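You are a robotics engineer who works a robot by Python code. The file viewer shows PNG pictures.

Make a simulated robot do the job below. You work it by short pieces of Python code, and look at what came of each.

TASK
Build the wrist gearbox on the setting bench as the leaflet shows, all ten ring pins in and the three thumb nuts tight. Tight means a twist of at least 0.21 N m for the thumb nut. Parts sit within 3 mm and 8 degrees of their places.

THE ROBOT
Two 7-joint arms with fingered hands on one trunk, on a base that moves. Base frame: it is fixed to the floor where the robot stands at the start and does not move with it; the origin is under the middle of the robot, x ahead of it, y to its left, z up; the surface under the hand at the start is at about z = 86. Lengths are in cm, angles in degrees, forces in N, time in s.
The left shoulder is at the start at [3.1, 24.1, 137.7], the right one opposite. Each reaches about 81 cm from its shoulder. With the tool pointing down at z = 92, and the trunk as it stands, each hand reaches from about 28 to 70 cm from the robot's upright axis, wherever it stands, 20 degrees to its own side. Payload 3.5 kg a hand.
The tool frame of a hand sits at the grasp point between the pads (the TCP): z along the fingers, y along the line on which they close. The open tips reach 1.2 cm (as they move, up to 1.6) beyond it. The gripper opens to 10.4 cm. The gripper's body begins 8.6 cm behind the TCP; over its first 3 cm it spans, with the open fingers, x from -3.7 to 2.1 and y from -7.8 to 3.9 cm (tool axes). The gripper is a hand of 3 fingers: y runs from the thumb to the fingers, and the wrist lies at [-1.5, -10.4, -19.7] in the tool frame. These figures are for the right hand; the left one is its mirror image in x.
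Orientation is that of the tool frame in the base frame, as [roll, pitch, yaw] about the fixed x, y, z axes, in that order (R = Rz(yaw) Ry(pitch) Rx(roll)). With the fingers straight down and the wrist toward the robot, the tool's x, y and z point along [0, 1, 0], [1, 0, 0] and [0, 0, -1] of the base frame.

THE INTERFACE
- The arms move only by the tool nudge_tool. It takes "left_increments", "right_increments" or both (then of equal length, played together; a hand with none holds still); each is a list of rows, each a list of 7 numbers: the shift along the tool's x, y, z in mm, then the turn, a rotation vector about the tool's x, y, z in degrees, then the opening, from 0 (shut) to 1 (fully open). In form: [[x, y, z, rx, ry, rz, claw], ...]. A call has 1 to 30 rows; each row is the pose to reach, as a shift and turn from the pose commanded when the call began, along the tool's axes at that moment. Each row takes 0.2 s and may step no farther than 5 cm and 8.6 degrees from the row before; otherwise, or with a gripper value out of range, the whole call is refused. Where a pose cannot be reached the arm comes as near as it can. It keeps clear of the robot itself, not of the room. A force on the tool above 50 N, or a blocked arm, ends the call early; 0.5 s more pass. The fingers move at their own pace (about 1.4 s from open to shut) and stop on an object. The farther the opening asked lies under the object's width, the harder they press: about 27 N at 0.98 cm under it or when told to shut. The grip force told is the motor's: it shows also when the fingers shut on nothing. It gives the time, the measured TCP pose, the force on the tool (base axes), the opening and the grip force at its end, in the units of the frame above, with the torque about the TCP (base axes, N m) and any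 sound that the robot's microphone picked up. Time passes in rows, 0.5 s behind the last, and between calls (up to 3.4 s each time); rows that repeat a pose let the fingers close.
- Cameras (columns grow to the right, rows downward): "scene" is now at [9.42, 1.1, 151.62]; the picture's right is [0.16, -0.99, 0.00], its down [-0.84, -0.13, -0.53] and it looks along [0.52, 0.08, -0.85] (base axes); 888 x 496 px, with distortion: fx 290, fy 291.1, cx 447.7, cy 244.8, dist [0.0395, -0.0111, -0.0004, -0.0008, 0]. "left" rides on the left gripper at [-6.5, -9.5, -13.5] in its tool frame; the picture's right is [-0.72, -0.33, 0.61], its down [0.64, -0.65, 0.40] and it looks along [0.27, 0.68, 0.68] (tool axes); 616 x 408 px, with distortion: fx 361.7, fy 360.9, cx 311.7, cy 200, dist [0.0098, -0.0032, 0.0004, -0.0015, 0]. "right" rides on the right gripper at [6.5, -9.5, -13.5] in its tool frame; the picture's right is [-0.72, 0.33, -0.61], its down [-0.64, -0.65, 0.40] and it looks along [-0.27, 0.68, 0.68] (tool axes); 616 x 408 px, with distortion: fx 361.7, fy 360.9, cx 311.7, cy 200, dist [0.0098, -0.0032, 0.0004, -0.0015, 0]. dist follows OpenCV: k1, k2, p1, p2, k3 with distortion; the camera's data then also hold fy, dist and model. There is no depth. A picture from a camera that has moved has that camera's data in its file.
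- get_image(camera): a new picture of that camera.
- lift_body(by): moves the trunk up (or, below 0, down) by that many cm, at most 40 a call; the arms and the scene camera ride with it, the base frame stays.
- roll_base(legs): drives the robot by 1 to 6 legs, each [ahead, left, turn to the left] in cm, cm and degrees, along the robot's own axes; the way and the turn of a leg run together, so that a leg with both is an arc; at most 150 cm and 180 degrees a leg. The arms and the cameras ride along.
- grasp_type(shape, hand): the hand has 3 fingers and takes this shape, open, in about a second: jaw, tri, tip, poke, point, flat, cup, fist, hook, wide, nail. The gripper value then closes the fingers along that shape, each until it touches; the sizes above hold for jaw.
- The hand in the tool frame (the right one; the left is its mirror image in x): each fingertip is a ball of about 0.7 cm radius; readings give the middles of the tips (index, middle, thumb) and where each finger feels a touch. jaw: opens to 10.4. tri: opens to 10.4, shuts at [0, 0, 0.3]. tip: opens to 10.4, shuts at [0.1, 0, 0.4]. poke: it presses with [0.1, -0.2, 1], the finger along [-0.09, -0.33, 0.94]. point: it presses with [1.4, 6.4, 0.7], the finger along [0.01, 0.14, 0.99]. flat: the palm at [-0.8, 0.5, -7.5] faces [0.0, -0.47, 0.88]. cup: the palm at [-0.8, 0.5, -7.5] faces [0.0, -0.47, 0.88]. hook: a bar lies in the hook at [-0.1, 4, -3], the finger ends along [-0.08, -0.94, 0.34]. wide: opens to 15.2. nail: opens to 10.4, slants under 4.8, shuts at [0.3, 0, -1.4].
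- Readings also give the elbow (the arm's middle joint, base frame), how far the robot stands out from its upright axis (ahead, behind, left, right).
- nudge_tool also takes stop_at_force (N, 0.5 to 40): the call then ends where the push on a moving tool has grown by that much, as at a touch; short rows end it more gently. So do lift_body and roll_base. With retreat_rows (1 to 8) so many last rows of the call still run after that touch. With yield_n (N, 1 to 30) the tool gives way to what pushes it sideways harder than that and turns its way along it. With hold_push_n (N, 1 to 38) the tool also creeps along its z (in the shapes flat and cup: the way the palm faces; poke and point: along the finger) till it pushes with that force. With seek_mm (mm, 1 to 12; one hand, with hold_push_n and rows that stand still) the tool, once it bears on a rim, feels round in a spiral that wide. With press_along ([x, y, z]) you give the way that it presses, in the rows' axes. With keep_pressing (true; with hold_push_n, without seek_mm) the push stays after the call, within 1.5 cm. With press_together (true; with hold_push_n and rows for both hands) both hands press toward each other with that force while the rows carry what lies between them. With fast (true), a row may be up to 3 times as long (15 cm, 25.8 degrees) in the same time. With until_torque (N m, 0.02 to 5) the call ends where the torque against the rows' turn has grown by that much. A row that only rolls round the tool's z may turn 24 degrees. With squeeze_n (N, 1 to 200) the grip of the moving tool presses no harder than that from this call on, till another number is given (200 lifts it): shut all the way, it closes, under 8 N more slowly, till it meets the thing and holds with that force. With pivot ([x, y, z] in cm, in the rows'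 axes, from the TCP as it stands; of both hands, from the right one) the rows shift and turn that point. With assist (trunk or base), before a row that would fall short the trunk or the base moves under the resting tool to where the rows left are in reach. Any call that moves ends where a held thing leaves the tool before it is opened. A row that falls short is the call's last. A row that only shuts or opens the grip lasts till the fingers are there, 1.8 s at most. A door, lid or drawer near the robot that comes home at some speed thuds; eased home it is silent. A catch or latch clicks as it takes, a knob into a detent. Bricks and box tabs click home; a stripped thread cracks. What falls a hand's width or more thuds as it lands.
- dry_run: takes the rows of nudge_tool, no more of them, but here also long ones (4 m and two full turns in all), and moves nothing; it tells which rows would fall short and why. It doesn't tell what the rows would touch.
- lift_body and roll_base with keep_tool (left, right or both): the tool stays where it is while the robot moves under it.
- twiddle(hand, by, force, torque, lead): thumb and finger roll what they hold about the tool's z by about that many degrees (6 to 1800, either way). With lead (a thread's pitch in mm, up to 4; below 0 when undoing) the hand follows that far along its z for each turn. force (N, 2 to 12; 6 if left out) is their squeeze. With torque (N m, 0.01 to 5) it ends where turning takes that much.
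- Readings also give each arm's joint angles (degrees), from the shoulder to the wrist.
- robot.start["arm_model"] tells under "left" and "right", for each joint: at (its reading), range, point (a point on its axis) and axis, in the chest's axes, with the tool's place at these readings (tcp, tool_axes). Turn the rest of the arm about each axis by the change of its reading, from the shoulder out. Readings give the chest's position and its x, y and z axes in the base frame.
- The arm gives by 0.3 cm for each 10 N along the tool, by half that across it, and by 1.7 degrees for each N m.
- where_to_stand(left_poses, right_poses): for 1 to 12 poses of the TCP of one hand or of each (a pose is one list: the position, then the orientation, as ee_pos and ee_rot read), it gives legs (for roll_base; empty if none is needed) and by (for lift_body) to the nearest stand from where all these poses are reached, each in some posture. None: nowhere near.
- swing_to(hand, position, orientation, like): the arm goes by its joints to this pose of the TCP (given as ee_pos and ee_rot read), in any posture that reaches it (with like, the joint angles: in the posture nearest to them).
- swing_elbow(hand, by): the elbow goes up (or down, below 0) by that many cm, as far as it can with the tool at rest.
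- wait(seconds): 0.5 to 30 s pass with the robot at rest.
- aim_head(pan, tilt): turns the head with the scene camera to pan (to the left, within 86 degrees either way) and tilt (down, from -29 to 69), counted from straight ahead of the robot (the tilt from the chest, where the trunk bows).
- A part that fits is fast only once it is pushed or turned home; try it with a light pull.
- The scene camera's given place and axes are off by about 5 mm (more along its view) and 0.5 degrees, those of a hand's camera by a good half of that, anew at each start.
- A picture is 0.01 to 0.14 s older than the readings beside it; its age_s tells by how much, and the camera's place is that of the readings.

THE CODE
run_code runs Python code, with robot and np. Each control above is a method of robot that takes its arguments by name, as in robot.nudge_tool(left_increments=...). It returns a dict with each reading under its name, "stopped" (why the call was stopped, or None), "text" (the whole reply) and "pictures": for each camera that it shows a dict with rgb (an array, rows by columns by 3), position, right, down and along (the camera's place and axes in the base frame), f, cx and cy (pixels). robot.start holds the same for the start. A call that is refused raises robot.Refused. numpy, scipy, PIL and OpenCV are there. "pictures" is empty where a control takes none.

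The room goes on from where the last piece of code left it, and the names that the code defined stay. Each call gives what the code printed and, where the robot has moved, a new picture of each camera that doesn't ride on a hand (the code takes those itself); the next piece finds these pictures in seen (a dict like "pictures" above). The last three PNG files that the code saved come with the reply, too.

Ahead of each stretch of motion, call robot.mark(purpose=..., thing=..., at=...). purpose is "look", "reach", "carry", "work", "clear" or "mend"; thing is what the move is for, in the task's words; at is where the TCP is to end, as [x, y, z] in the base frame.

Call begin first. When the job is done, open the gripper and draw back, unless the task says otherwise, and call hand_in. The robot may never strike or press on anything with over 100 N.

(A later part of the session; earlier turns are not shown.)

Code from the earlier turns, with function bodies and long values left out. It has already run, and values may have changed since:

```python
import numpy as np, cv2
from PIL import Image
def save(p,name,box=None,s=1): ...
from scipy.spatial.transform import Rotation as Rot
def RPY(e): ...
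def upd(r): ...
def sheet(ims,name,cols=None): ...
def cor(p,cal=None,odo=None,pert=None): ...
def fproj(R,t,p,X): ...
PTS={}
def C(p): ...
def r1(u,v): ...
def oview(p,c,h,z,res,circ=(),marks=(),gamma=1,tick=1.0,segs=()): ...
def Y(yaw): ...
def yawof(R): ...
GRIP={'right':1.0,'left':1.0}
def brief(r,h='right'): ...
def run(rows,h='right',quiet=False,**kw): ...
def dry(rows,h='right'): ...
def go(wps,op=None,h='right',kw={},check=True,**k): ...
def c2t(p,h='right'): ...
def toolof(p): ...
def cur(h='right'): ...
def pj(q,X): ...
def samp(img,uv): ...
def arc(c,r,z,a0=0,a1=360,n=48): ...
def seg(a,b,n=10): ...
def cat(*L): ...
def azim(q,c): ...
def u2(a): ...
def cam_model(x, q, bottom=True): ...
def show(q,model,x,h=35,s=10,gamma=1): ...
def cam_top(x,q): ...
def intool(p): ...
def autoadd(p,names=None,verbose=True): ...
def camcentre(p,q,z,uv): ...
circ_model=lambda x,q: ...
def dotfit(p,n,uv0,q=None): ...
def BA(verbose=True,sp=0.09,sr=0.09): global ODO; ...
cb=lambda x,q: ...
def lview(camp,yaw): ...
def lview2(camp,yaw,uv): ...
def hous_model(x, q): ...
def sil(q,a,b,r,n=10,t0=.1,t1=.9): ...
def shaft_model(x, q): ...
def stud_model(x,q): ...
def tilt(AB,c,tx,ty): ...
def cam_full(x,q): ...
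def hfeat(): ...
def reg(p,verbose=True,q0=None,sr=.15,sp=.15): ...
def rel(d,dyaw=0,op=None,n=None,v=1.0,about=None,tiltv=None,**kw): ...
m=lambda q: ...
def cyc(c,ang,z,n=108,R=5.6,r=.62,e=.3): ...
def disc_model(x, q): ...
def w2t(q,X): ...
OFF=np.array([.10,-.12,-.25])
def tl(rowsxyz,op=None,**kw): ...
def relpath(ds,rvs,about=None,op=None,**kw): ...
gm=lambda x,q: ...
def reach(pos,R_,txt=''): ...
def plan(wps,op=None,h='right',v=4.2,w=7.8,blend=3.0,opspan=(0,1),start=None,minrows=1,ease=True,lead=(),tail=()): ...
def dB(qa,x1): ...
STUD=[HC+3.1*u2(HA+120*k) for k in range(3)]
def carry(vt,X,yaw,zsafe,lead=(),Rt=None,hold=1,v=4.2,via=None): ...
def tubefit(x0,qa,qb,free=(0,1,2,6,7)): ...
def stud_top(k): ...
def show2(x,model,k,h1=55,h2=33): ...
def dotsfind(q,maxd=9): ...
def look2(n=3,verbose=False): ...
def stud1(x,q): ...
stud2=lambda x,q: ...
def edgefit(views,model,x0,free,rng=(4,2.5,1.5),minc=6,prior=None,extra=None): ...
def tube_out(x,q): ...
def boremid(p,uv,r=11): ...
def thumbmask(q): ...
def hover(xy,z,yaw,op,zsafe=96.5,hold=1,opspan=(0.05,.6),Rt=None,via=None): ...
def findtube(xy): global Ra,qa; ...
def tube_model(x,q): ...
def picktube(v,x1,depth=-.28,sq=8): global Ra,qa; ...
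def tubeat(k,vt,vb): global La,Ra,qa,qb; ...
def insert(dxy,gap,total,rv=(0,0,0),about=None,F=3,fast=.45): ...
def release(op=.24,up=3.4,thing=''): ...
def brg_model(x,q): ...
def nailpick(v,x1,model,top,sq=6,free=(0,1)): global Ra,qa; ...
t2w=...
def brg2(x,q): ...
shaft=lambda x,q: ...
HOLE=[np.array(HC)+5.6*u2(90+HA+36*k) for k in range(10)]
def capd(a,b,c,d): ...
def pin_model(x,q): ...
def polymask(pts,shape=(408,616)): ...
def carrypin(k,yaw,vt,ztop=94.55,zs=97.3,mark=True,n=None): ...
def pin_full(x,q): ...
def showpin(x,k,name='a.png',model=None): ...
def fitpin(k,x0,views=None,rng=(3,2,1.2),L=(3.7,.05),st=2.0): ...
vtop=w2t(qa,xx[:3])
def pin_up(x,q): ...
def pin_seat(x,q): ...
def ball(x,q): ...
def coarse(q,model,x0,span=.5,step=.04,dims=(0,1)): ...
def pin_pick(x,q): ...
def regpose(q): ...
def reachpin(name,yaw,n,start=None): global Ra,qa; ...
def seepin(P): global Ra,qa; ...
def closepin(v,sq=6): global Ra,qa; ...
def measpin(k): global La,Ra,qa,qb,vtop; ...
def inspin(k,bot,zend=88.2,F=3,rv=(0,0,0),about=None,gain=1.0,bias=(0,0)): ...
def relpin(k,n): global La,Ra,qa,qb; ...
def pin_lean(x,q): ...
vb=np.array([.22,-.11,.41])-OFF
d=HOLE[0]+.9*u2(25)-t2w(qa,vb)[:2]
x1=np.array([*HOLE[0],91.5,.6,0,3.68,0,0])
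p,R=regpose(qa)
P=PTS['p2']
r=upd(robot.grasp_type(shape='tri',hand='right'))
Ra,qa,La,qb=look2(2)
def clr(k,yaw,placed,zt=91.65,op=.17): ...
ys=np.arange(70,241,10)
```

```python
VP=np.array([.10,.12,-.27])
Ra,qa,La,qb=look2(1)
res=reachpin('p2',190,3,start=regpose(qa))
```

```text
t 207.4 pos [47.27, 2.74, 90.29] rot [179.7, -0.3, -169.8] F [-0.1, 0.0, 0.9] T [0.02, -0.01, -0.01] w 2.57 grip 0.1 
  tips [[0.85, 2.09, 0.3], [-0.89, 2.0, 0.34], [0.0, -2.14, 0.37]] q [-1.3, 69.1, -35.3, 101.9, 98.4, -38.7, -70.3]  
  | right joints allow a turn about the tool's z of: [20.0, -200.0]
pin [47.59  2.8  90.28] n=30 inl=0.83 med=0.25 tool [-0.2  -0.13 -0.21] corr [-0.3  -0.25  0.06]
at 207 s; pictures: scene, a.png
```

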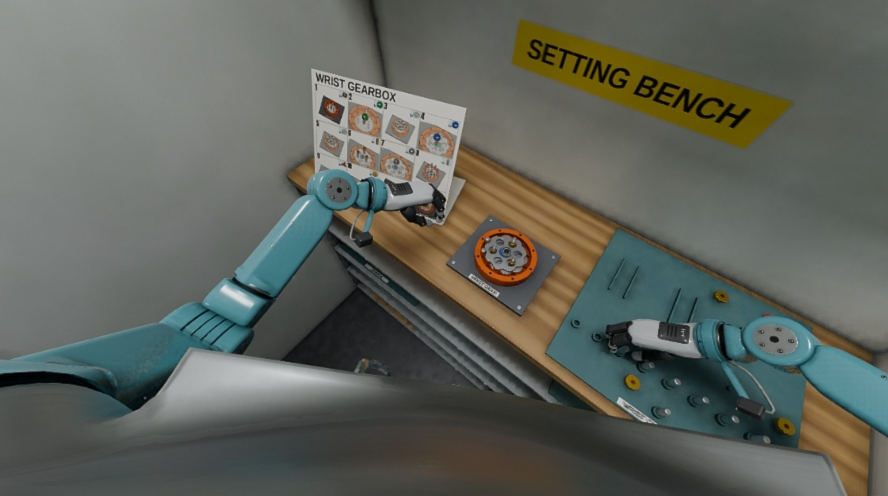

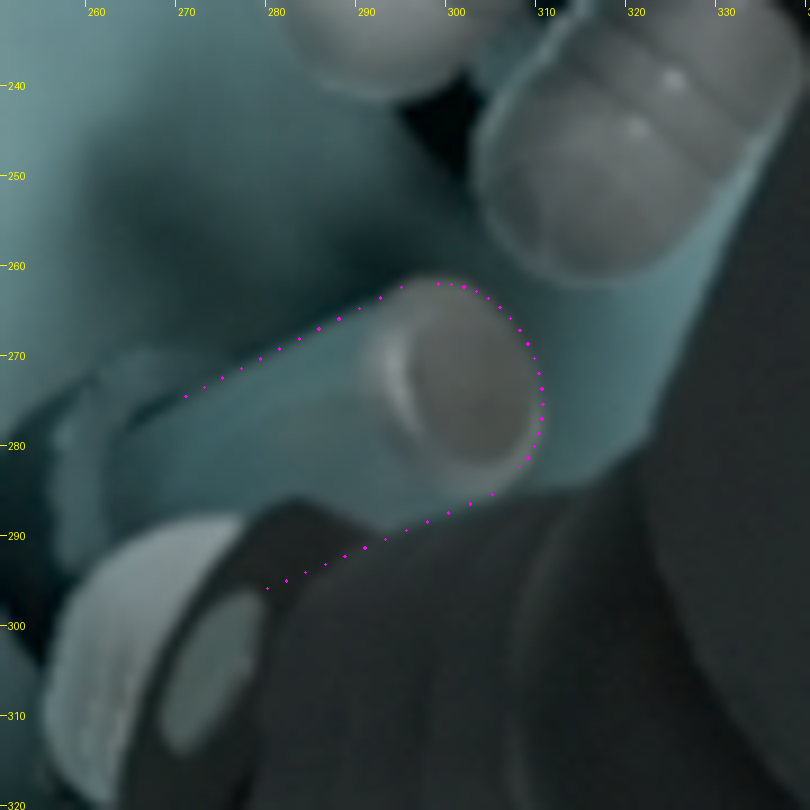

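```python
VP=np.array([.13,.12,-.27])
r=closepin(res[1],sq=6)
xh=np.array([*t2w(qa,VP-OFF),.6,0,2.6,0,0]);show(qa,pin_pick,xh,45,9,gamma=.7).save('a.png')
```

```text
t 209.1 w 0.54 grip 4.0 F [0.2, 0.2, -0.3] tips [0.87 0.79 0.38] [ 0.15 -1.12  0.36] touch [[0.45, 0.54, 0.45], [-0.54, 0.58, 0.41], [-0.09, -0.5, 0.31]]
at 209 s; pictures: scene, a.png
```

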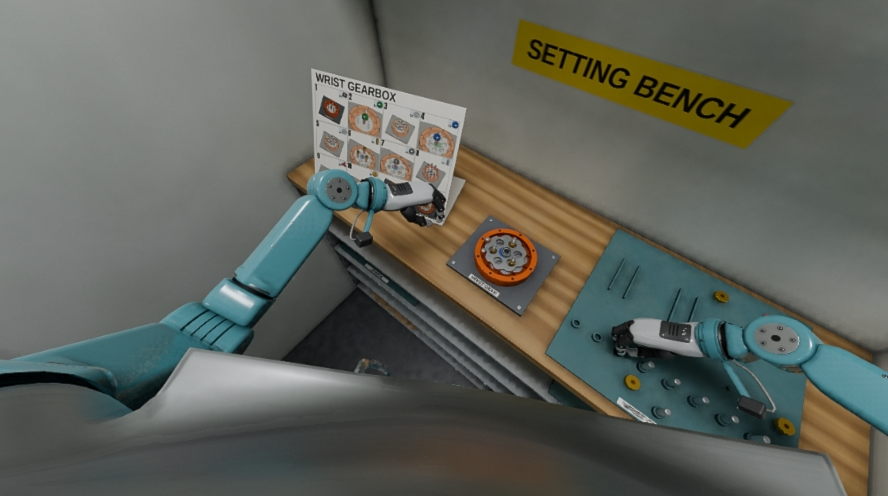

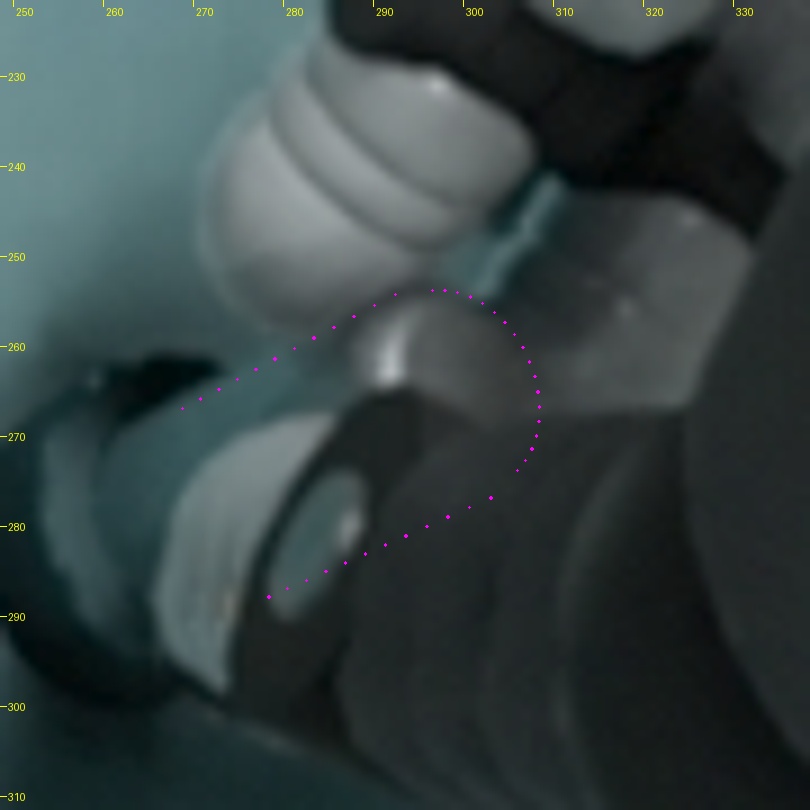

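```python
THM=polymask([(263,292),(265,278),(270,269),(279,265),(288,263),(294,262),(302,265),(330,264),(330,350),(290,320),(270,302)])
VP=np.array([.10,.15,-.25])
def carrypin(k,yaw,vt,ztop=94.5,zs=97.3,n=None,bias=(-.15,0,.1)):
    p,R=cur();Rt=Y(yaw);tg=np.array([*HOLE[k],ztop])-Rt@vt+np.array(bias)
    d=tg[:2]-p[:2];d/=np.linalg.norm(d);dy=((yaw-yawof(R)+180)%360-180)
    wp=[((p[0],p[1],max(p[2]+4.9,zs-2.4)),None),((*(tg[:2]-d*5),zs),RPY([0,0,-dy*.1])@Rt),((*tg[:2],tg[2]+min(1.9,max(1.3,zs-tg[2]-.6))),Rt),(tg,Rt)]
    rows=plan(wp,lead=(.5,1.0,1.8),tail=(2.2,1.1,.4),blend=2.5);rows+=[rows[-1]]
    t=robot.dry_run(right_increments=rows)['text']
    if 'would fall short' in t: print('NOT RUN',t);return None
    robot.mark(purpose="carry",thing="ring pin"+(' %d'%n if n else ''),at=[float(HOLE[k][0]),float(HOLE[k][1]),91.7])
    return run(rows)
def measpin(k,st=1.0):
    global Ra,qa,La,qb,vtop
    Ra,qa,La,qb=look2(3);qa['mask']=THM
    top=t2w(qa,VP-OFF);bt=t2w(qa,VP-OFF+[0,0,3.65]);ax=(top-bt)/3.65
    x0=np.array([*top,.6,0,3.65,-np.degrees(ax[1]),np.degrees(ax[0])])
    x,inf=edgefit([qa,qb],pin_full,x0,[0,1,2,6,7],rng=(3,2,1.2),minc=4,prior={6:(x0[6],st),7:(x0[7],st)},extra=lambda x:(w2t(qa,x[:3])+OFF-VP)/np.array([.06,.06,.15]))
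    T=Rot.from_rotvec(np.radians([x[6],x[7],0])).as_matrix();bot=x[:3]+T@[0,0,-x[5]]
    print(x,inf,'bottom',bot,'off',bot[:2]-HOLE[k],'| tool top',w2t(qa,x[:3])+OFF,'bot',w2t(qa,bot)+OFF,'dx',qa['dx'][3:])
    vtop=w2t(qa,x[:3]);showpin(x,k);return x,bot
r=carrypin(4,222,VP-OFF,zs=96.6,n=3)
if r: xx,bot=measpin(4)
```

```text
t 211.9 pos [47.7, 29.13, 94.6] rot [179.8, -0.2, -137.9] F [-0.5, 0.7, -0.7] T [0.03, -0.01, 0.01] w 0.45 grip 5.3 
  tips [[0.87, 0.79, 0.38], [-0.87, 0.84, 0.36], [0.09, -1.0, 0.28]] q [41.8, 25.1, -51.6, 75.8, 79.7, -74.3, -71.1]  
  | right_touch: [[0.51, 0.48, 0.36], [-0.49, 0.5, 0.43], [0.04, -0.53, 0.28]]
  | right joints allow a turn about the tool's z of: [150.0, -110.0]
[47.79 29.5  94.43  0.6   0.    3.65 -0.33 -0.18] n=86 inl=0.74 med=0.25 bottom [47.81 29.48 90.78] off [-0.13 -0.08] | tool top [ 0.16  0.13 -0.21] bot [0.15 0.11 3.44] dx [ 0.21  0.16 -0.17]
at 212 s; pictures: scene, a.png
```

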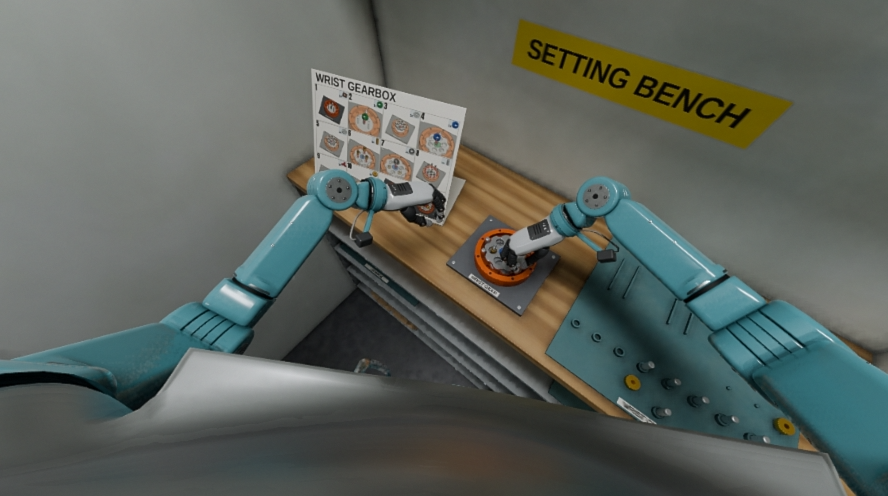

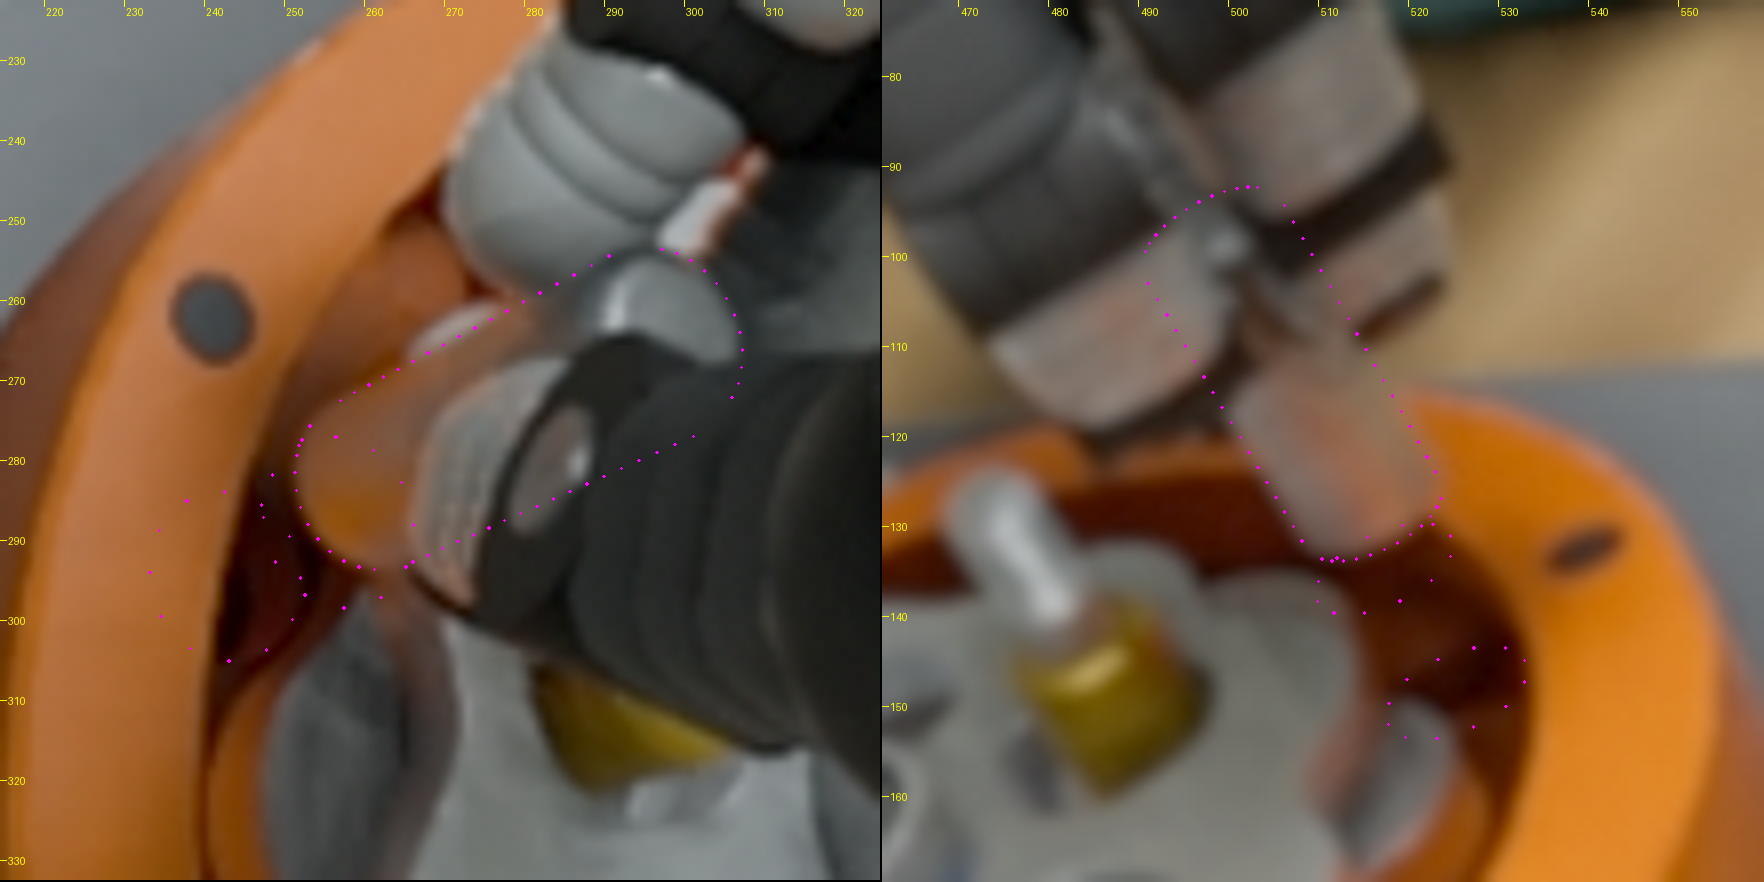

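```python
VP=np.array([.14,.13,-.24])
def relpin(k,n,op=.175):
    global Ra,qa,La,qb
    p,R=cur();robot.mark(purpose="clear",thing="ring pin %d"%n,at=[float(p[0]),float(p[1]),float(p[2]+3.4)])
    r=relpath([[0,0,0],[0,0,0.1],[0,0,.7],[0,0,2.1],[0,0,3.4]],[[0,0,0]]*5,op=op,quiet=True)
    Ra,qa,La,qb=look2(2)
    qa['mask']=polymask([(258,298),(262,286),(270,279),(282,275),(330,272),(330,350),(265,330)])
    x1=np.array([*HOLE[k],91.5,.6,0,3.68,0,0])
    xs,inf=edgefit([qa,qb],pin_seat,x1,[0,1,2],rng=(2,1.2),minc=4);print('t',r['time'],'seated?',xs[:3],inf,xs[:2]-HOLE[k])
    sheet([show(qa,pin_seat,x1,35,10,gamma=.7),show(qb,pin_seat,x1,35,10,gamma=.7)],'b.png')
r=inspin(4,bot,zend=88.12)
if not r['stopped']: relpin(4,3)
else: xx,bot=measpin(4)
```

```text
t 214.0 pos [47.78, 29.31, 91.88] rot [179.8, -0.2, -138.0] F [0.1, 0.0, -1.2] T [0.05, 0.0, 0.03] w 0.45 grip 6.2 
  tips [[0.87, 0.79, 0.38], [-0.87, 0.84, 0.36], [0.09, -1.0, 0.28]] q [40.9, 23.1, -51.9, 70.4, 79.3, -72.2, -75.3]  
  | right_touch: [[0.47, 0.53, 0.43], [-0.52, 0.52, 0.43], [0.0, -0.51, 0.26]]
  | right joints allow a turn about the tool's z of: [140.0, -70.0]
t 216.2 seated? [47.96 29.44 91.49] n=64 inl=0.55 med=0.43 [ 0.03 -0.11]
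at 216 s; pictures: scene, b.png
```

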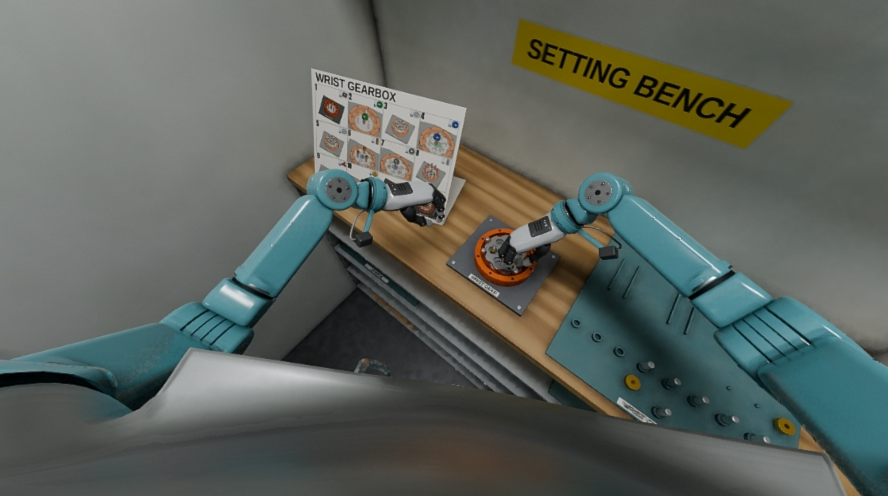

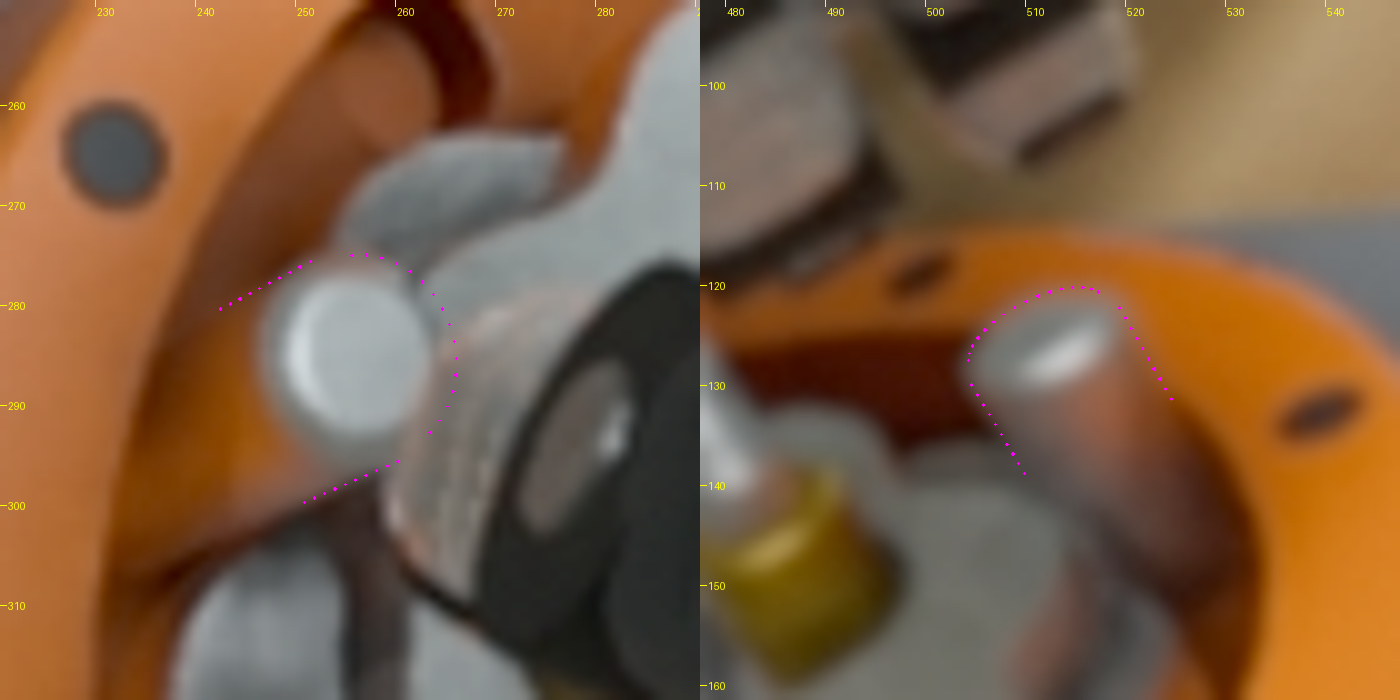

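```python
def fetch(name,pyaw,k,yaw,n,zs=97.3):
    global xx,bot
    res=reachpin(name,pyaw,n)
    if res is None: return False
    x,v,inf=res
    im=Image.open('a.png').copy();im.save('c.png')
    if float(inf.split('inl=')[1][:4])<.65 or np.abs(v-VP).max()>.5: print('CHECK FIT');return False
    r=closepin(v,sq=6)
    tc=r.get('right_touch')
    if not tc or any(t is None for t in tc) or r['right_width']<.3: print('CHECK GRIP');return False
    r=carrypin(k,yaw,VP-OFF,zs=zs,n=n,bias=(-.1,0,.1))
    if r is None or r['stopped']: return False
    xx,bot=measpin(k);return True
ok=fetch('p3',172,3,170,4,zs=96.6)
```

```text
t 218.9 pos [47.76, -2.04, 90.17] rot [179.8, -0.2, 172.0] F [0.8, 0.0, -0.3] T [0.02, 0.02, -0.01] w 2.76 grip 0.2 
  tips [[0.92, 2.1, 0.46], [-0.81, 2.04, 0.43], [0.05, -2.14, 0.24]] q [-16.4, 78.5, -31.1, 104.5, 108.7, -18.9, -66.3]  
  | right joints allow a turn about the tool's z of: [0.0, -170.0]
pin [47.67 -1.84 90.28] n=33 inl=0.91 med=0.33 tool [ 0.25 -0.13 -0.4 ] corr [ 0.11 -0.26 -0.16]
t 220.8 w 0.5 grip 3.1 F [0.9, 1.4, 0.7] tips [0.94 0.74 0.43] [ 0.   -1.26  0.34] touch [[0.57, 0.33, 0.4], [-0.52, 0.29, 0.82], [0.05, -0.69, 0.12]]
t 224.2 pos [45.32, 31.95, 94.53] rot [-179.9, 0.3, 170.4] F [-0.9, -0.3, -1.1] T [0.01, 0.0, 0.01] w 0.32 grip 4.3 
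  tips [[0.94, 0.85, 0.36], [-0.97, 0.28, 0.33], [-0.14, -1.17, 0.29]] q [25.3, 24.7, -46.0, 100.4, 35.8, -61.8, -3.6]  
  | right_touch: [[0.62, 0.51, 0.39], [-0.39, 0.06, 0.39], [0.16, -0.61, 0.32]]
  | right joints allow a turn about the tool's z of: [80.0, -160.0]
[45.37 32.12 94.44  0.6   0.    3.65 -1.11 -2.11] n=96 inl=0.61 med=0.32 bottom [45.51 32.05 90.79] off [-0.35 -0.27] | tool top [ 0.39  0.   -0.2 ] bot [ 0.27 -0.04  3.45] dx [ 0.08  0.01 -0.08]
at 224 s; pictures: scene, c.png, a.png
```

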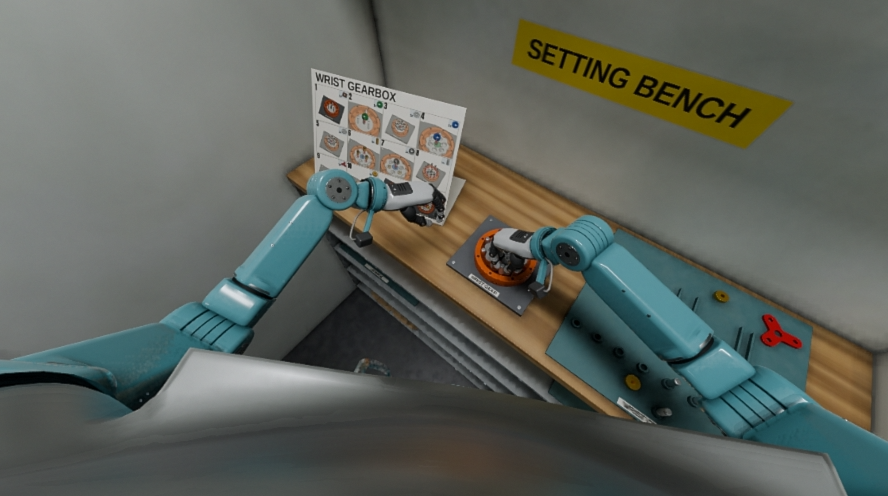

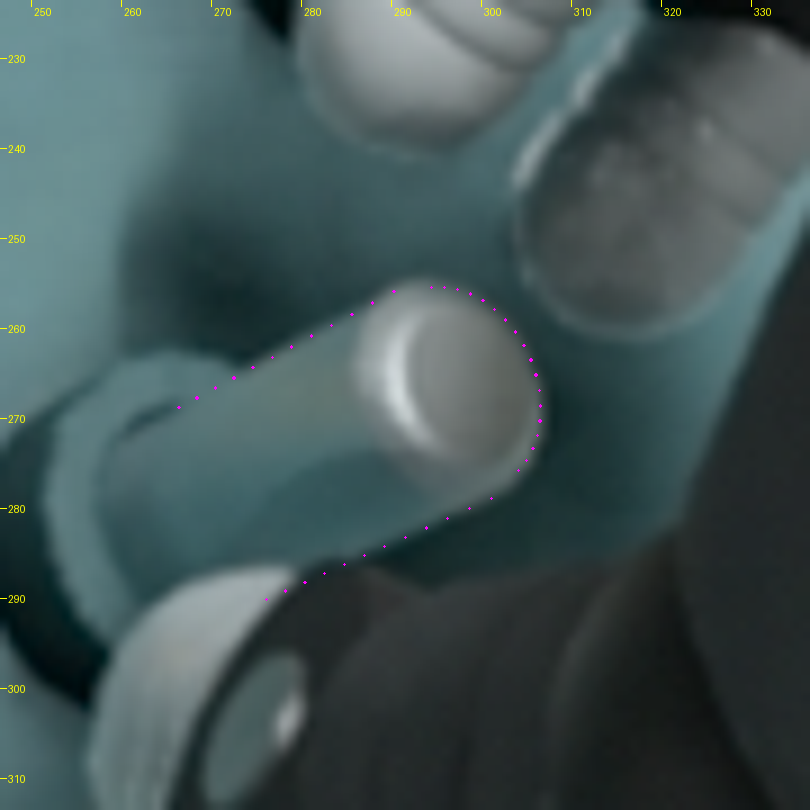

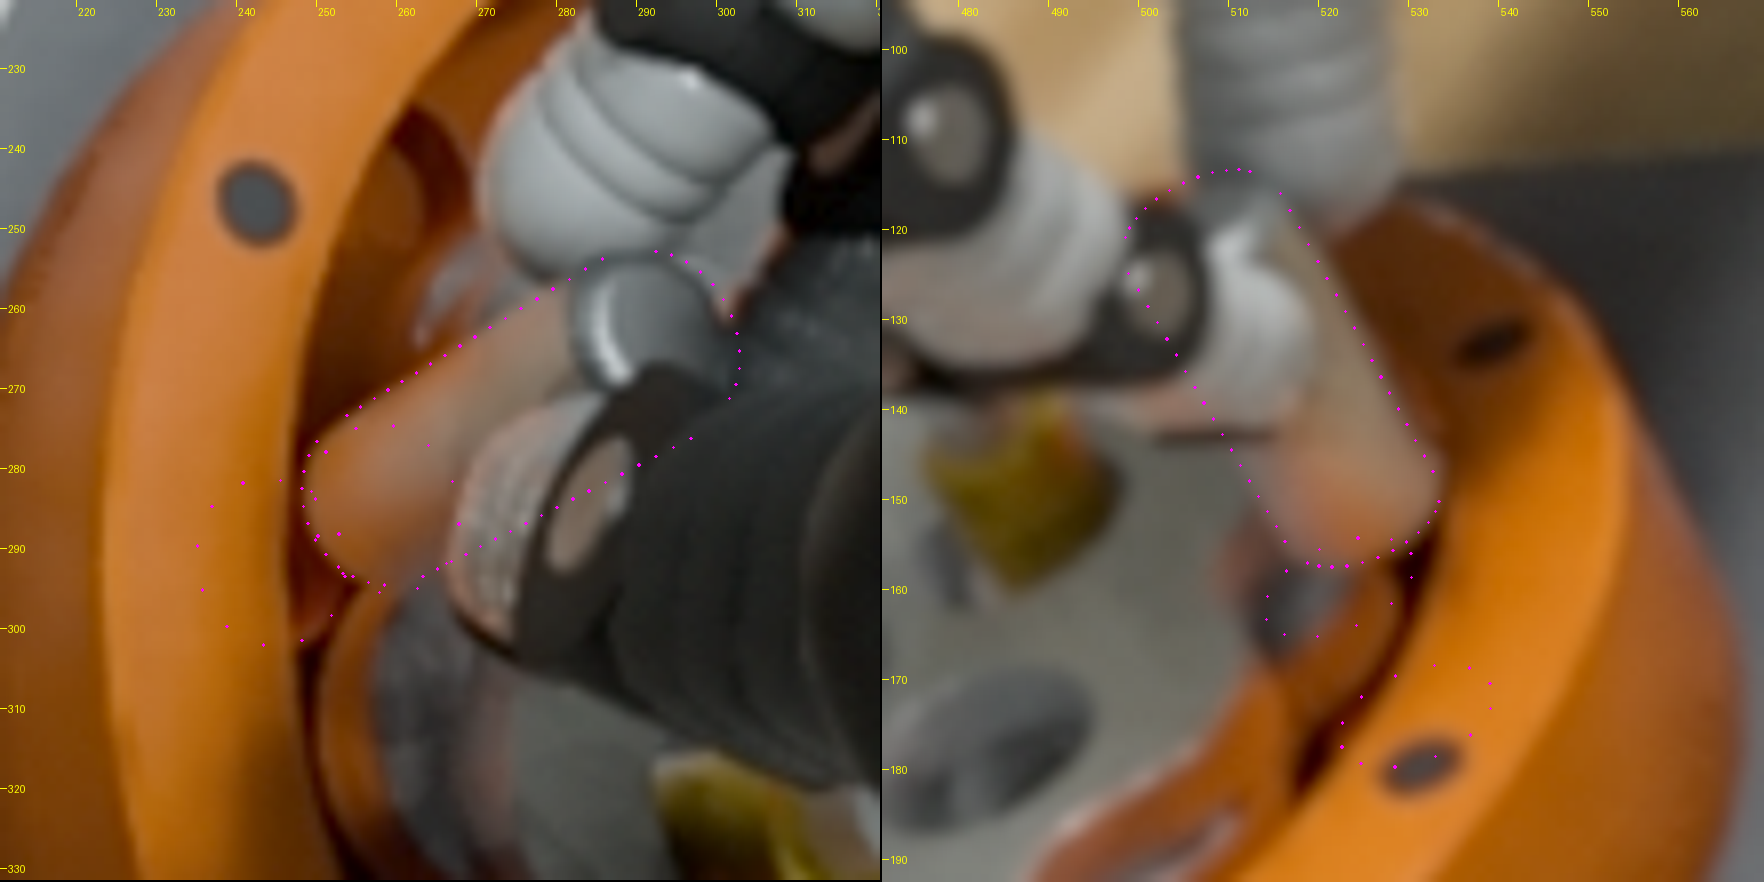

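```python
qa['mask']=polymask([(264,294),(266,282),(272,272),(281,268),(290,266),(296,265),(303,268),(330,267),(330,350),(290,320),(271,304)])
def refit(k,x0,st=3):
    x,inf=edgefit([qa,qb],pin_full,x0,[0,1,2,6,7],rng=(2,1.2),minc=4,prior={6:(x0[6],st),7:(x0[7],st)})
    T=Rot.from_rotvec(np.radians([x[6],x[7],0])).as_matrix();bot=x[:3]+T@[0,0,-x[5]]
    print(x,inf,'bottom',bot,'off',bot[:2]-HOLE[k],'| tool top',w2t(qa,x[:3])+OFF,'bot',w2t(qa,bot)+OFF);showpin(x,k);return x,bot
xx,bot=refit(3,xx+[-.08,0,0,0,0,0,0,-1.2])
```

```text
[45.26 32.06 94.45  0.6   0.    3.65 -0.07 -4.2 ] n=91 inl=0.71 med=0.22 bottom [45.53 32.05 90.81] off [-0.32 -0.26] | tool top [ 0.49 -0.08 -0.21] bot [ 0.25 -0.03  3.43]
at 224 s; pictures: a.png
```

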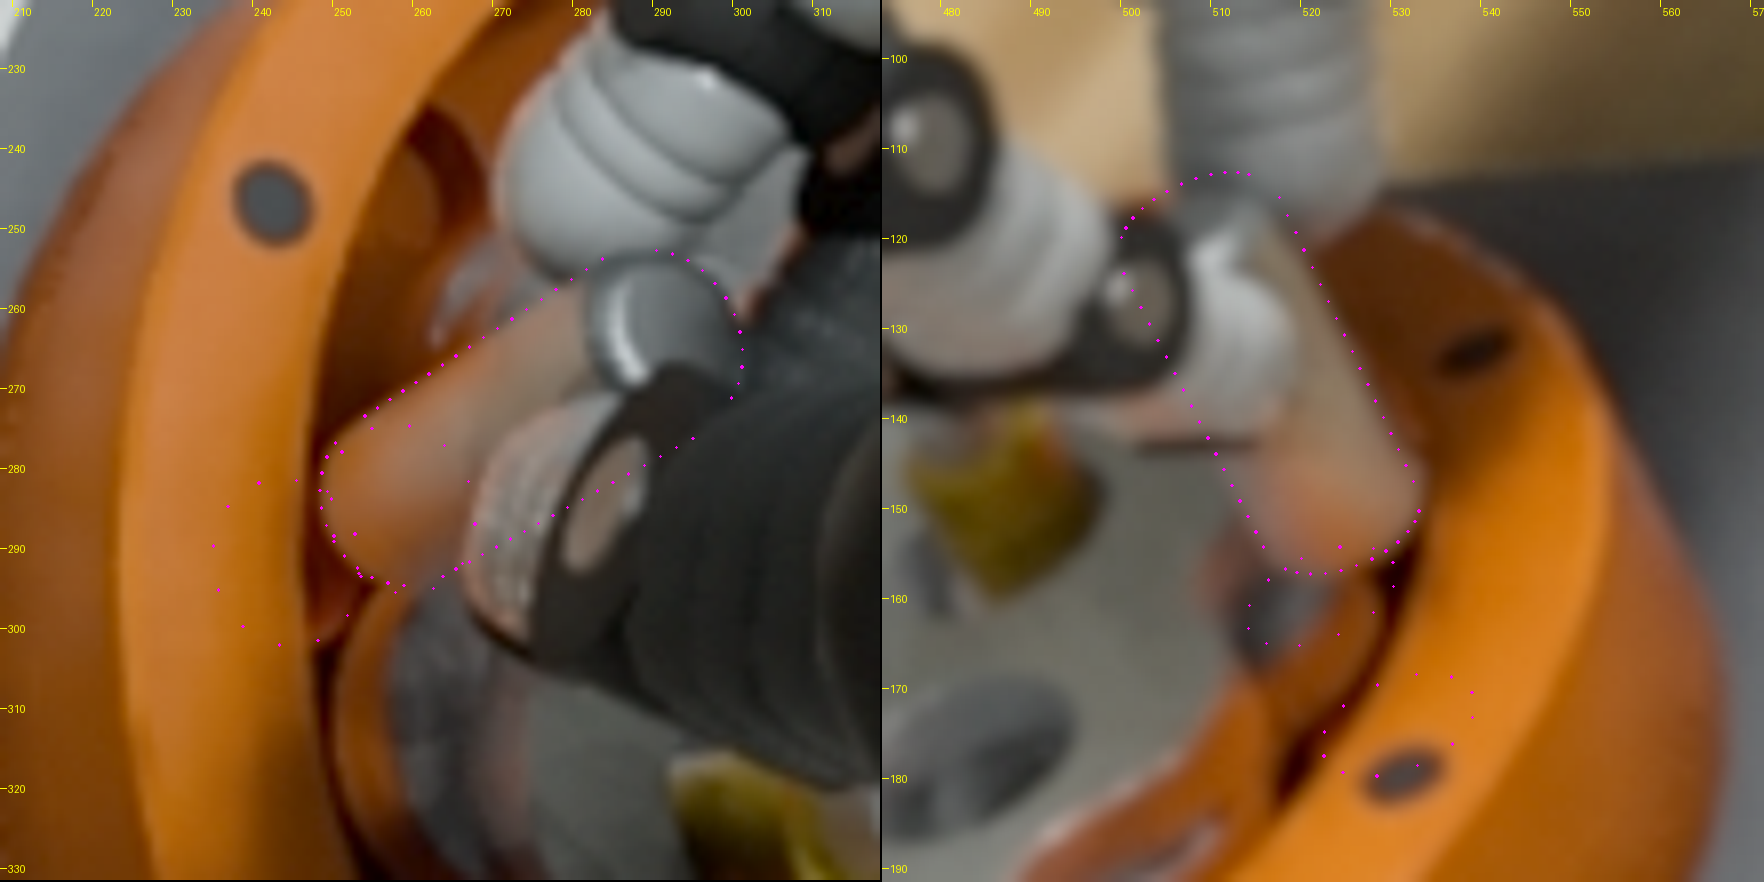

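```python
def inspin(k,x,bot,zend=88.1,F=3,tg=.9):
    p,R=regpose(qa);rv=np.array([-x[6],-x[7],0])*tg
    if np.linalg.norm(rv)<1.5: rv=rv*0
    dxy=(HOLE[k]-bot[:2]);z0=bot[2]
    zs=[z for z in (90.66,90.4,89.95,89.5,89.05,88.7,88.4,zend) if z<z0-.05]
    return relpath([[*dxy,z-z0] for z in zs],[rv]*len(zs),bot-p,stop_at_force=F)
r=inspin(3,xx,bot)
if not r['stopped']: relpin(3,4,op=.19)
else: xx,bot=measpin(3)
```

```text
t 226.4 pos [46.05, 32.3, 91.78] rot [-179.7, -3.2, 170.3] F [-1.5, -0.5, -0.5] T [0.0, -0.03, 0.0] w 0.42 grip 4.5 
  tips [[0.94, 0.85, 0.36], [-0.86, 0.19, 0.33], [0.08, -1.13, 0.36]] q [25.9, 23.2, -46.0, 92.0, 41.3, -57.3, -8.4]  
  | right_touch: [[0.58, 0.47, 0.31], [-0.38, 0.08, 0.29], [0.09, -0.52, 0.3]]
  | right joints allow a turn about the tool's z of: [80.0, -90.0]
t 228.6 seated? [45.84 32.28 91.41] n=62 inl=0.77 med=0.27 [-0.02 -0.04]
at 229 s; pictures: scene, b.png
```

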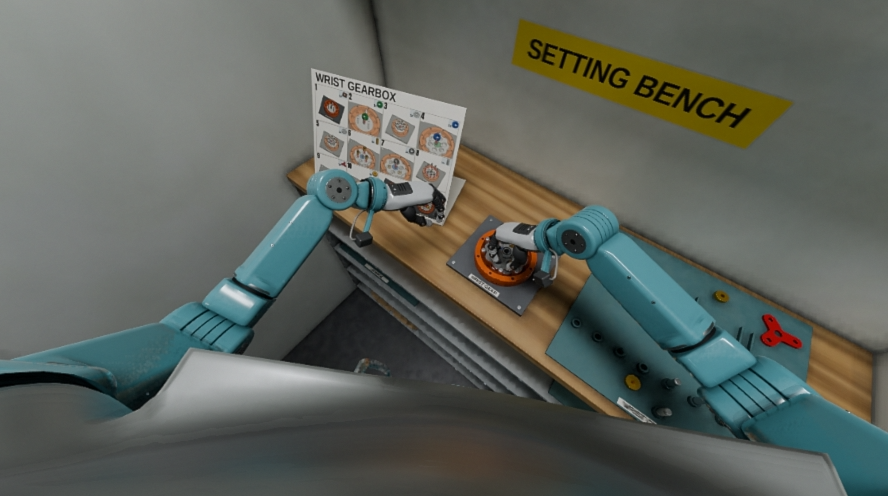

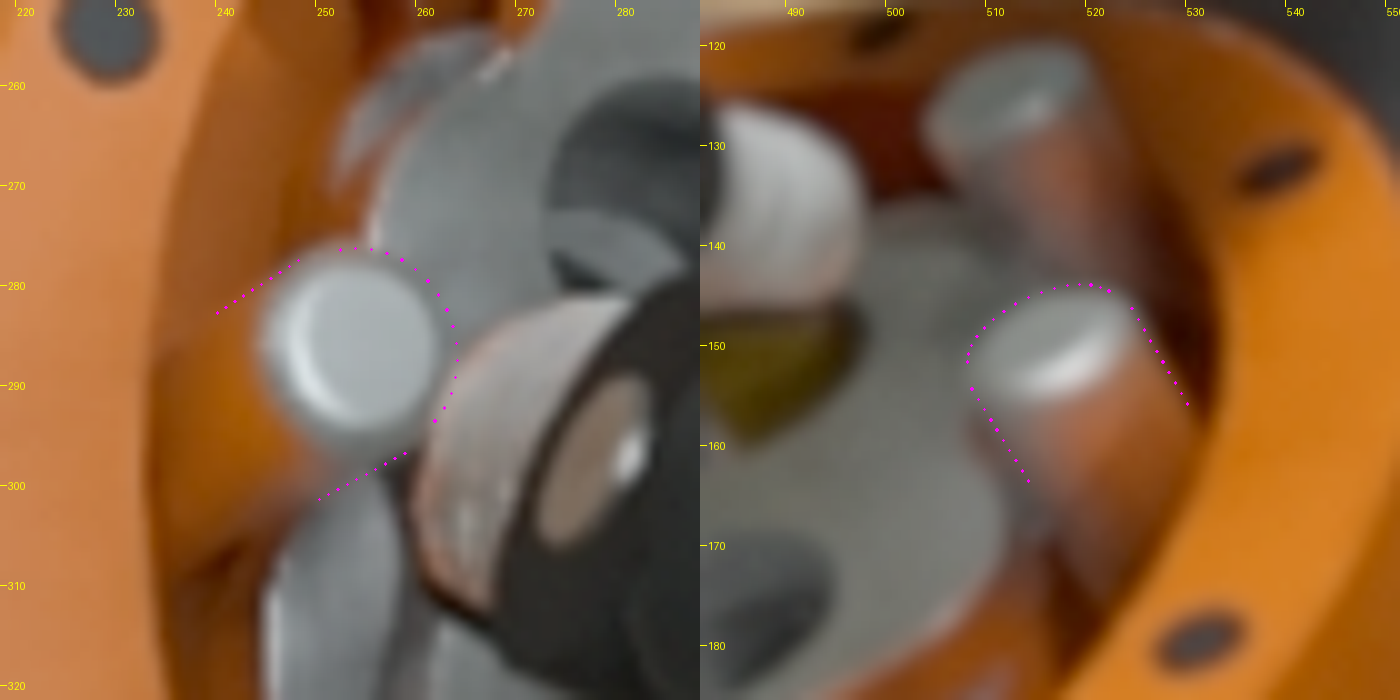

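```python
VP=np.array([.11,.15,-.26])
def closepin(v,sq=6):
    global Ra,qa
    c=v-VP;c=c-np.array([-.48,.70,1.0])*c[2]*.3
    r=run([[*map(float,c*10),0,0,0,.21],[*map(float,c*10),0,0,0,0.0]],squeeze_n=sq,quiet=True)
    tp=np.array(r['right_fingertips'],float);tc=r.get('right_touch');print('t',r['time'],'w',r['right_width'],'grip',r['right_finger_force'],'F',r['right_ft_force'],'tips',tp.tolist(),'touch',tc)
    return r
def measpin(k,st=2.0):
    global Ra,qa,La,qb,vtop
    Ra,qa,La,qb=look2(3);qa['mask']=THM
    top=t2w(qa,VP-OFF);bt=t2w(qa,VP-OFF+[0,0,3.65]);ax=(top-bt)/3.65
    x0=np.array([*top,.6,0,3.65,-np.degrees(ax[1]),np.degrees(ax[0])])
    x,inf=edgefit([qa,qb],pin_full,x0,[0,1,2,6,7],rng=(4,3,2,1.2),minc=4,prior={6:(x0[6],st),7:(x0[7],st)},extra=lambda x:(w2t(qa,x[:3])+OFF-VP)/np.array([.2,.12,.15]))
    T=Rot.from_rotvec(np.radians([x[6],x[7],0])).as_matrix();bot=x[:3]+T@[0,0,-x[5]]
    print(x,inf,'bottom',bot,'off',bot[:2]-HOLE[k],'| tool top',w2t(qa,x[:3])+OFF,'bot',w2t(qa,bot)+OFF,'dx',qa['dx'][3:])
    vtop=w2t(qa,x[:3]);showpin(x,k);return x,bot
ok=fetch('p4',152,2,220,5,zs=96.8)
```

```text
t 232.4 pos [47.51, -7.08, 90.29] rot [-179.9, 0.2, 152.1] F [0.5, 1.2, 0.3] T [0.0, -0.01, 0.01] w 2.62 grip 0.1 
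  tips [[0.88, 1.91, 0.38], [-0.76, 1.92, 0.37], [-0.05, -2.13, 0.37]] q [-53.4, 69.0, 7.1, 108.1, 84.7, -15.1, -38.1]  
  | right joints allow a turn about the tool's z of: [0.0, 0.0]
pin [47.82 -6.85 90.28] n=38 inl=0.79 med=0.20 tool [-0.02  0.22 -0.07] corr [-0.13  0.07  0.19]
t 234.3 w 0.47 grip 4.5 F [0.7, -0.3, 0.3] tips [[0.95, 0.75, 0.41], [-0.83, 0.73, 0.34], [-0.08, -1.03, 0.33]] touch [[0.54, 0.45, 0.4], [-0.38, 0.49, 0.59], [-0.09, -0.54, 0.16]]
t 237.9 pos [45.78, 35.63, 94.61] rot [179.9, -0.2, -140.2] F [-0.1, 0.3, -0.1] T [0.0, -0.03, -0.03] w 0.48 grip 4.5 
  tips [[0.95, 0.75, 0.41], [-0.84, 0.66, 0.42], [0.12, -1.09, 0.26]] q [42.6, 13.2, -48.4, 68.0, 71.2, -74.6, -67.6]  
  | right_touch: [[0.48, 0.43, 0.46], [-0.4, 0.4, 0.37], [0.02, -0.59, 0.31]]
  | right joints allow a turn about the tool's z of: [110.0, -40.0]
[45.82 35.92 94.32  0.6   0.    3.65 -0.87  2.28] n=77 inl=0.61 med=0.34 bottom [45.67 35.87 90.68] off [-0.12  0.09] | tool top [ 0.14  0.14 -0.09] bot [0.28 0.19 3.56] dx [ 0.16  0.05 -0.08]
at 238 s; pictures: scene, c.png, a.png
```

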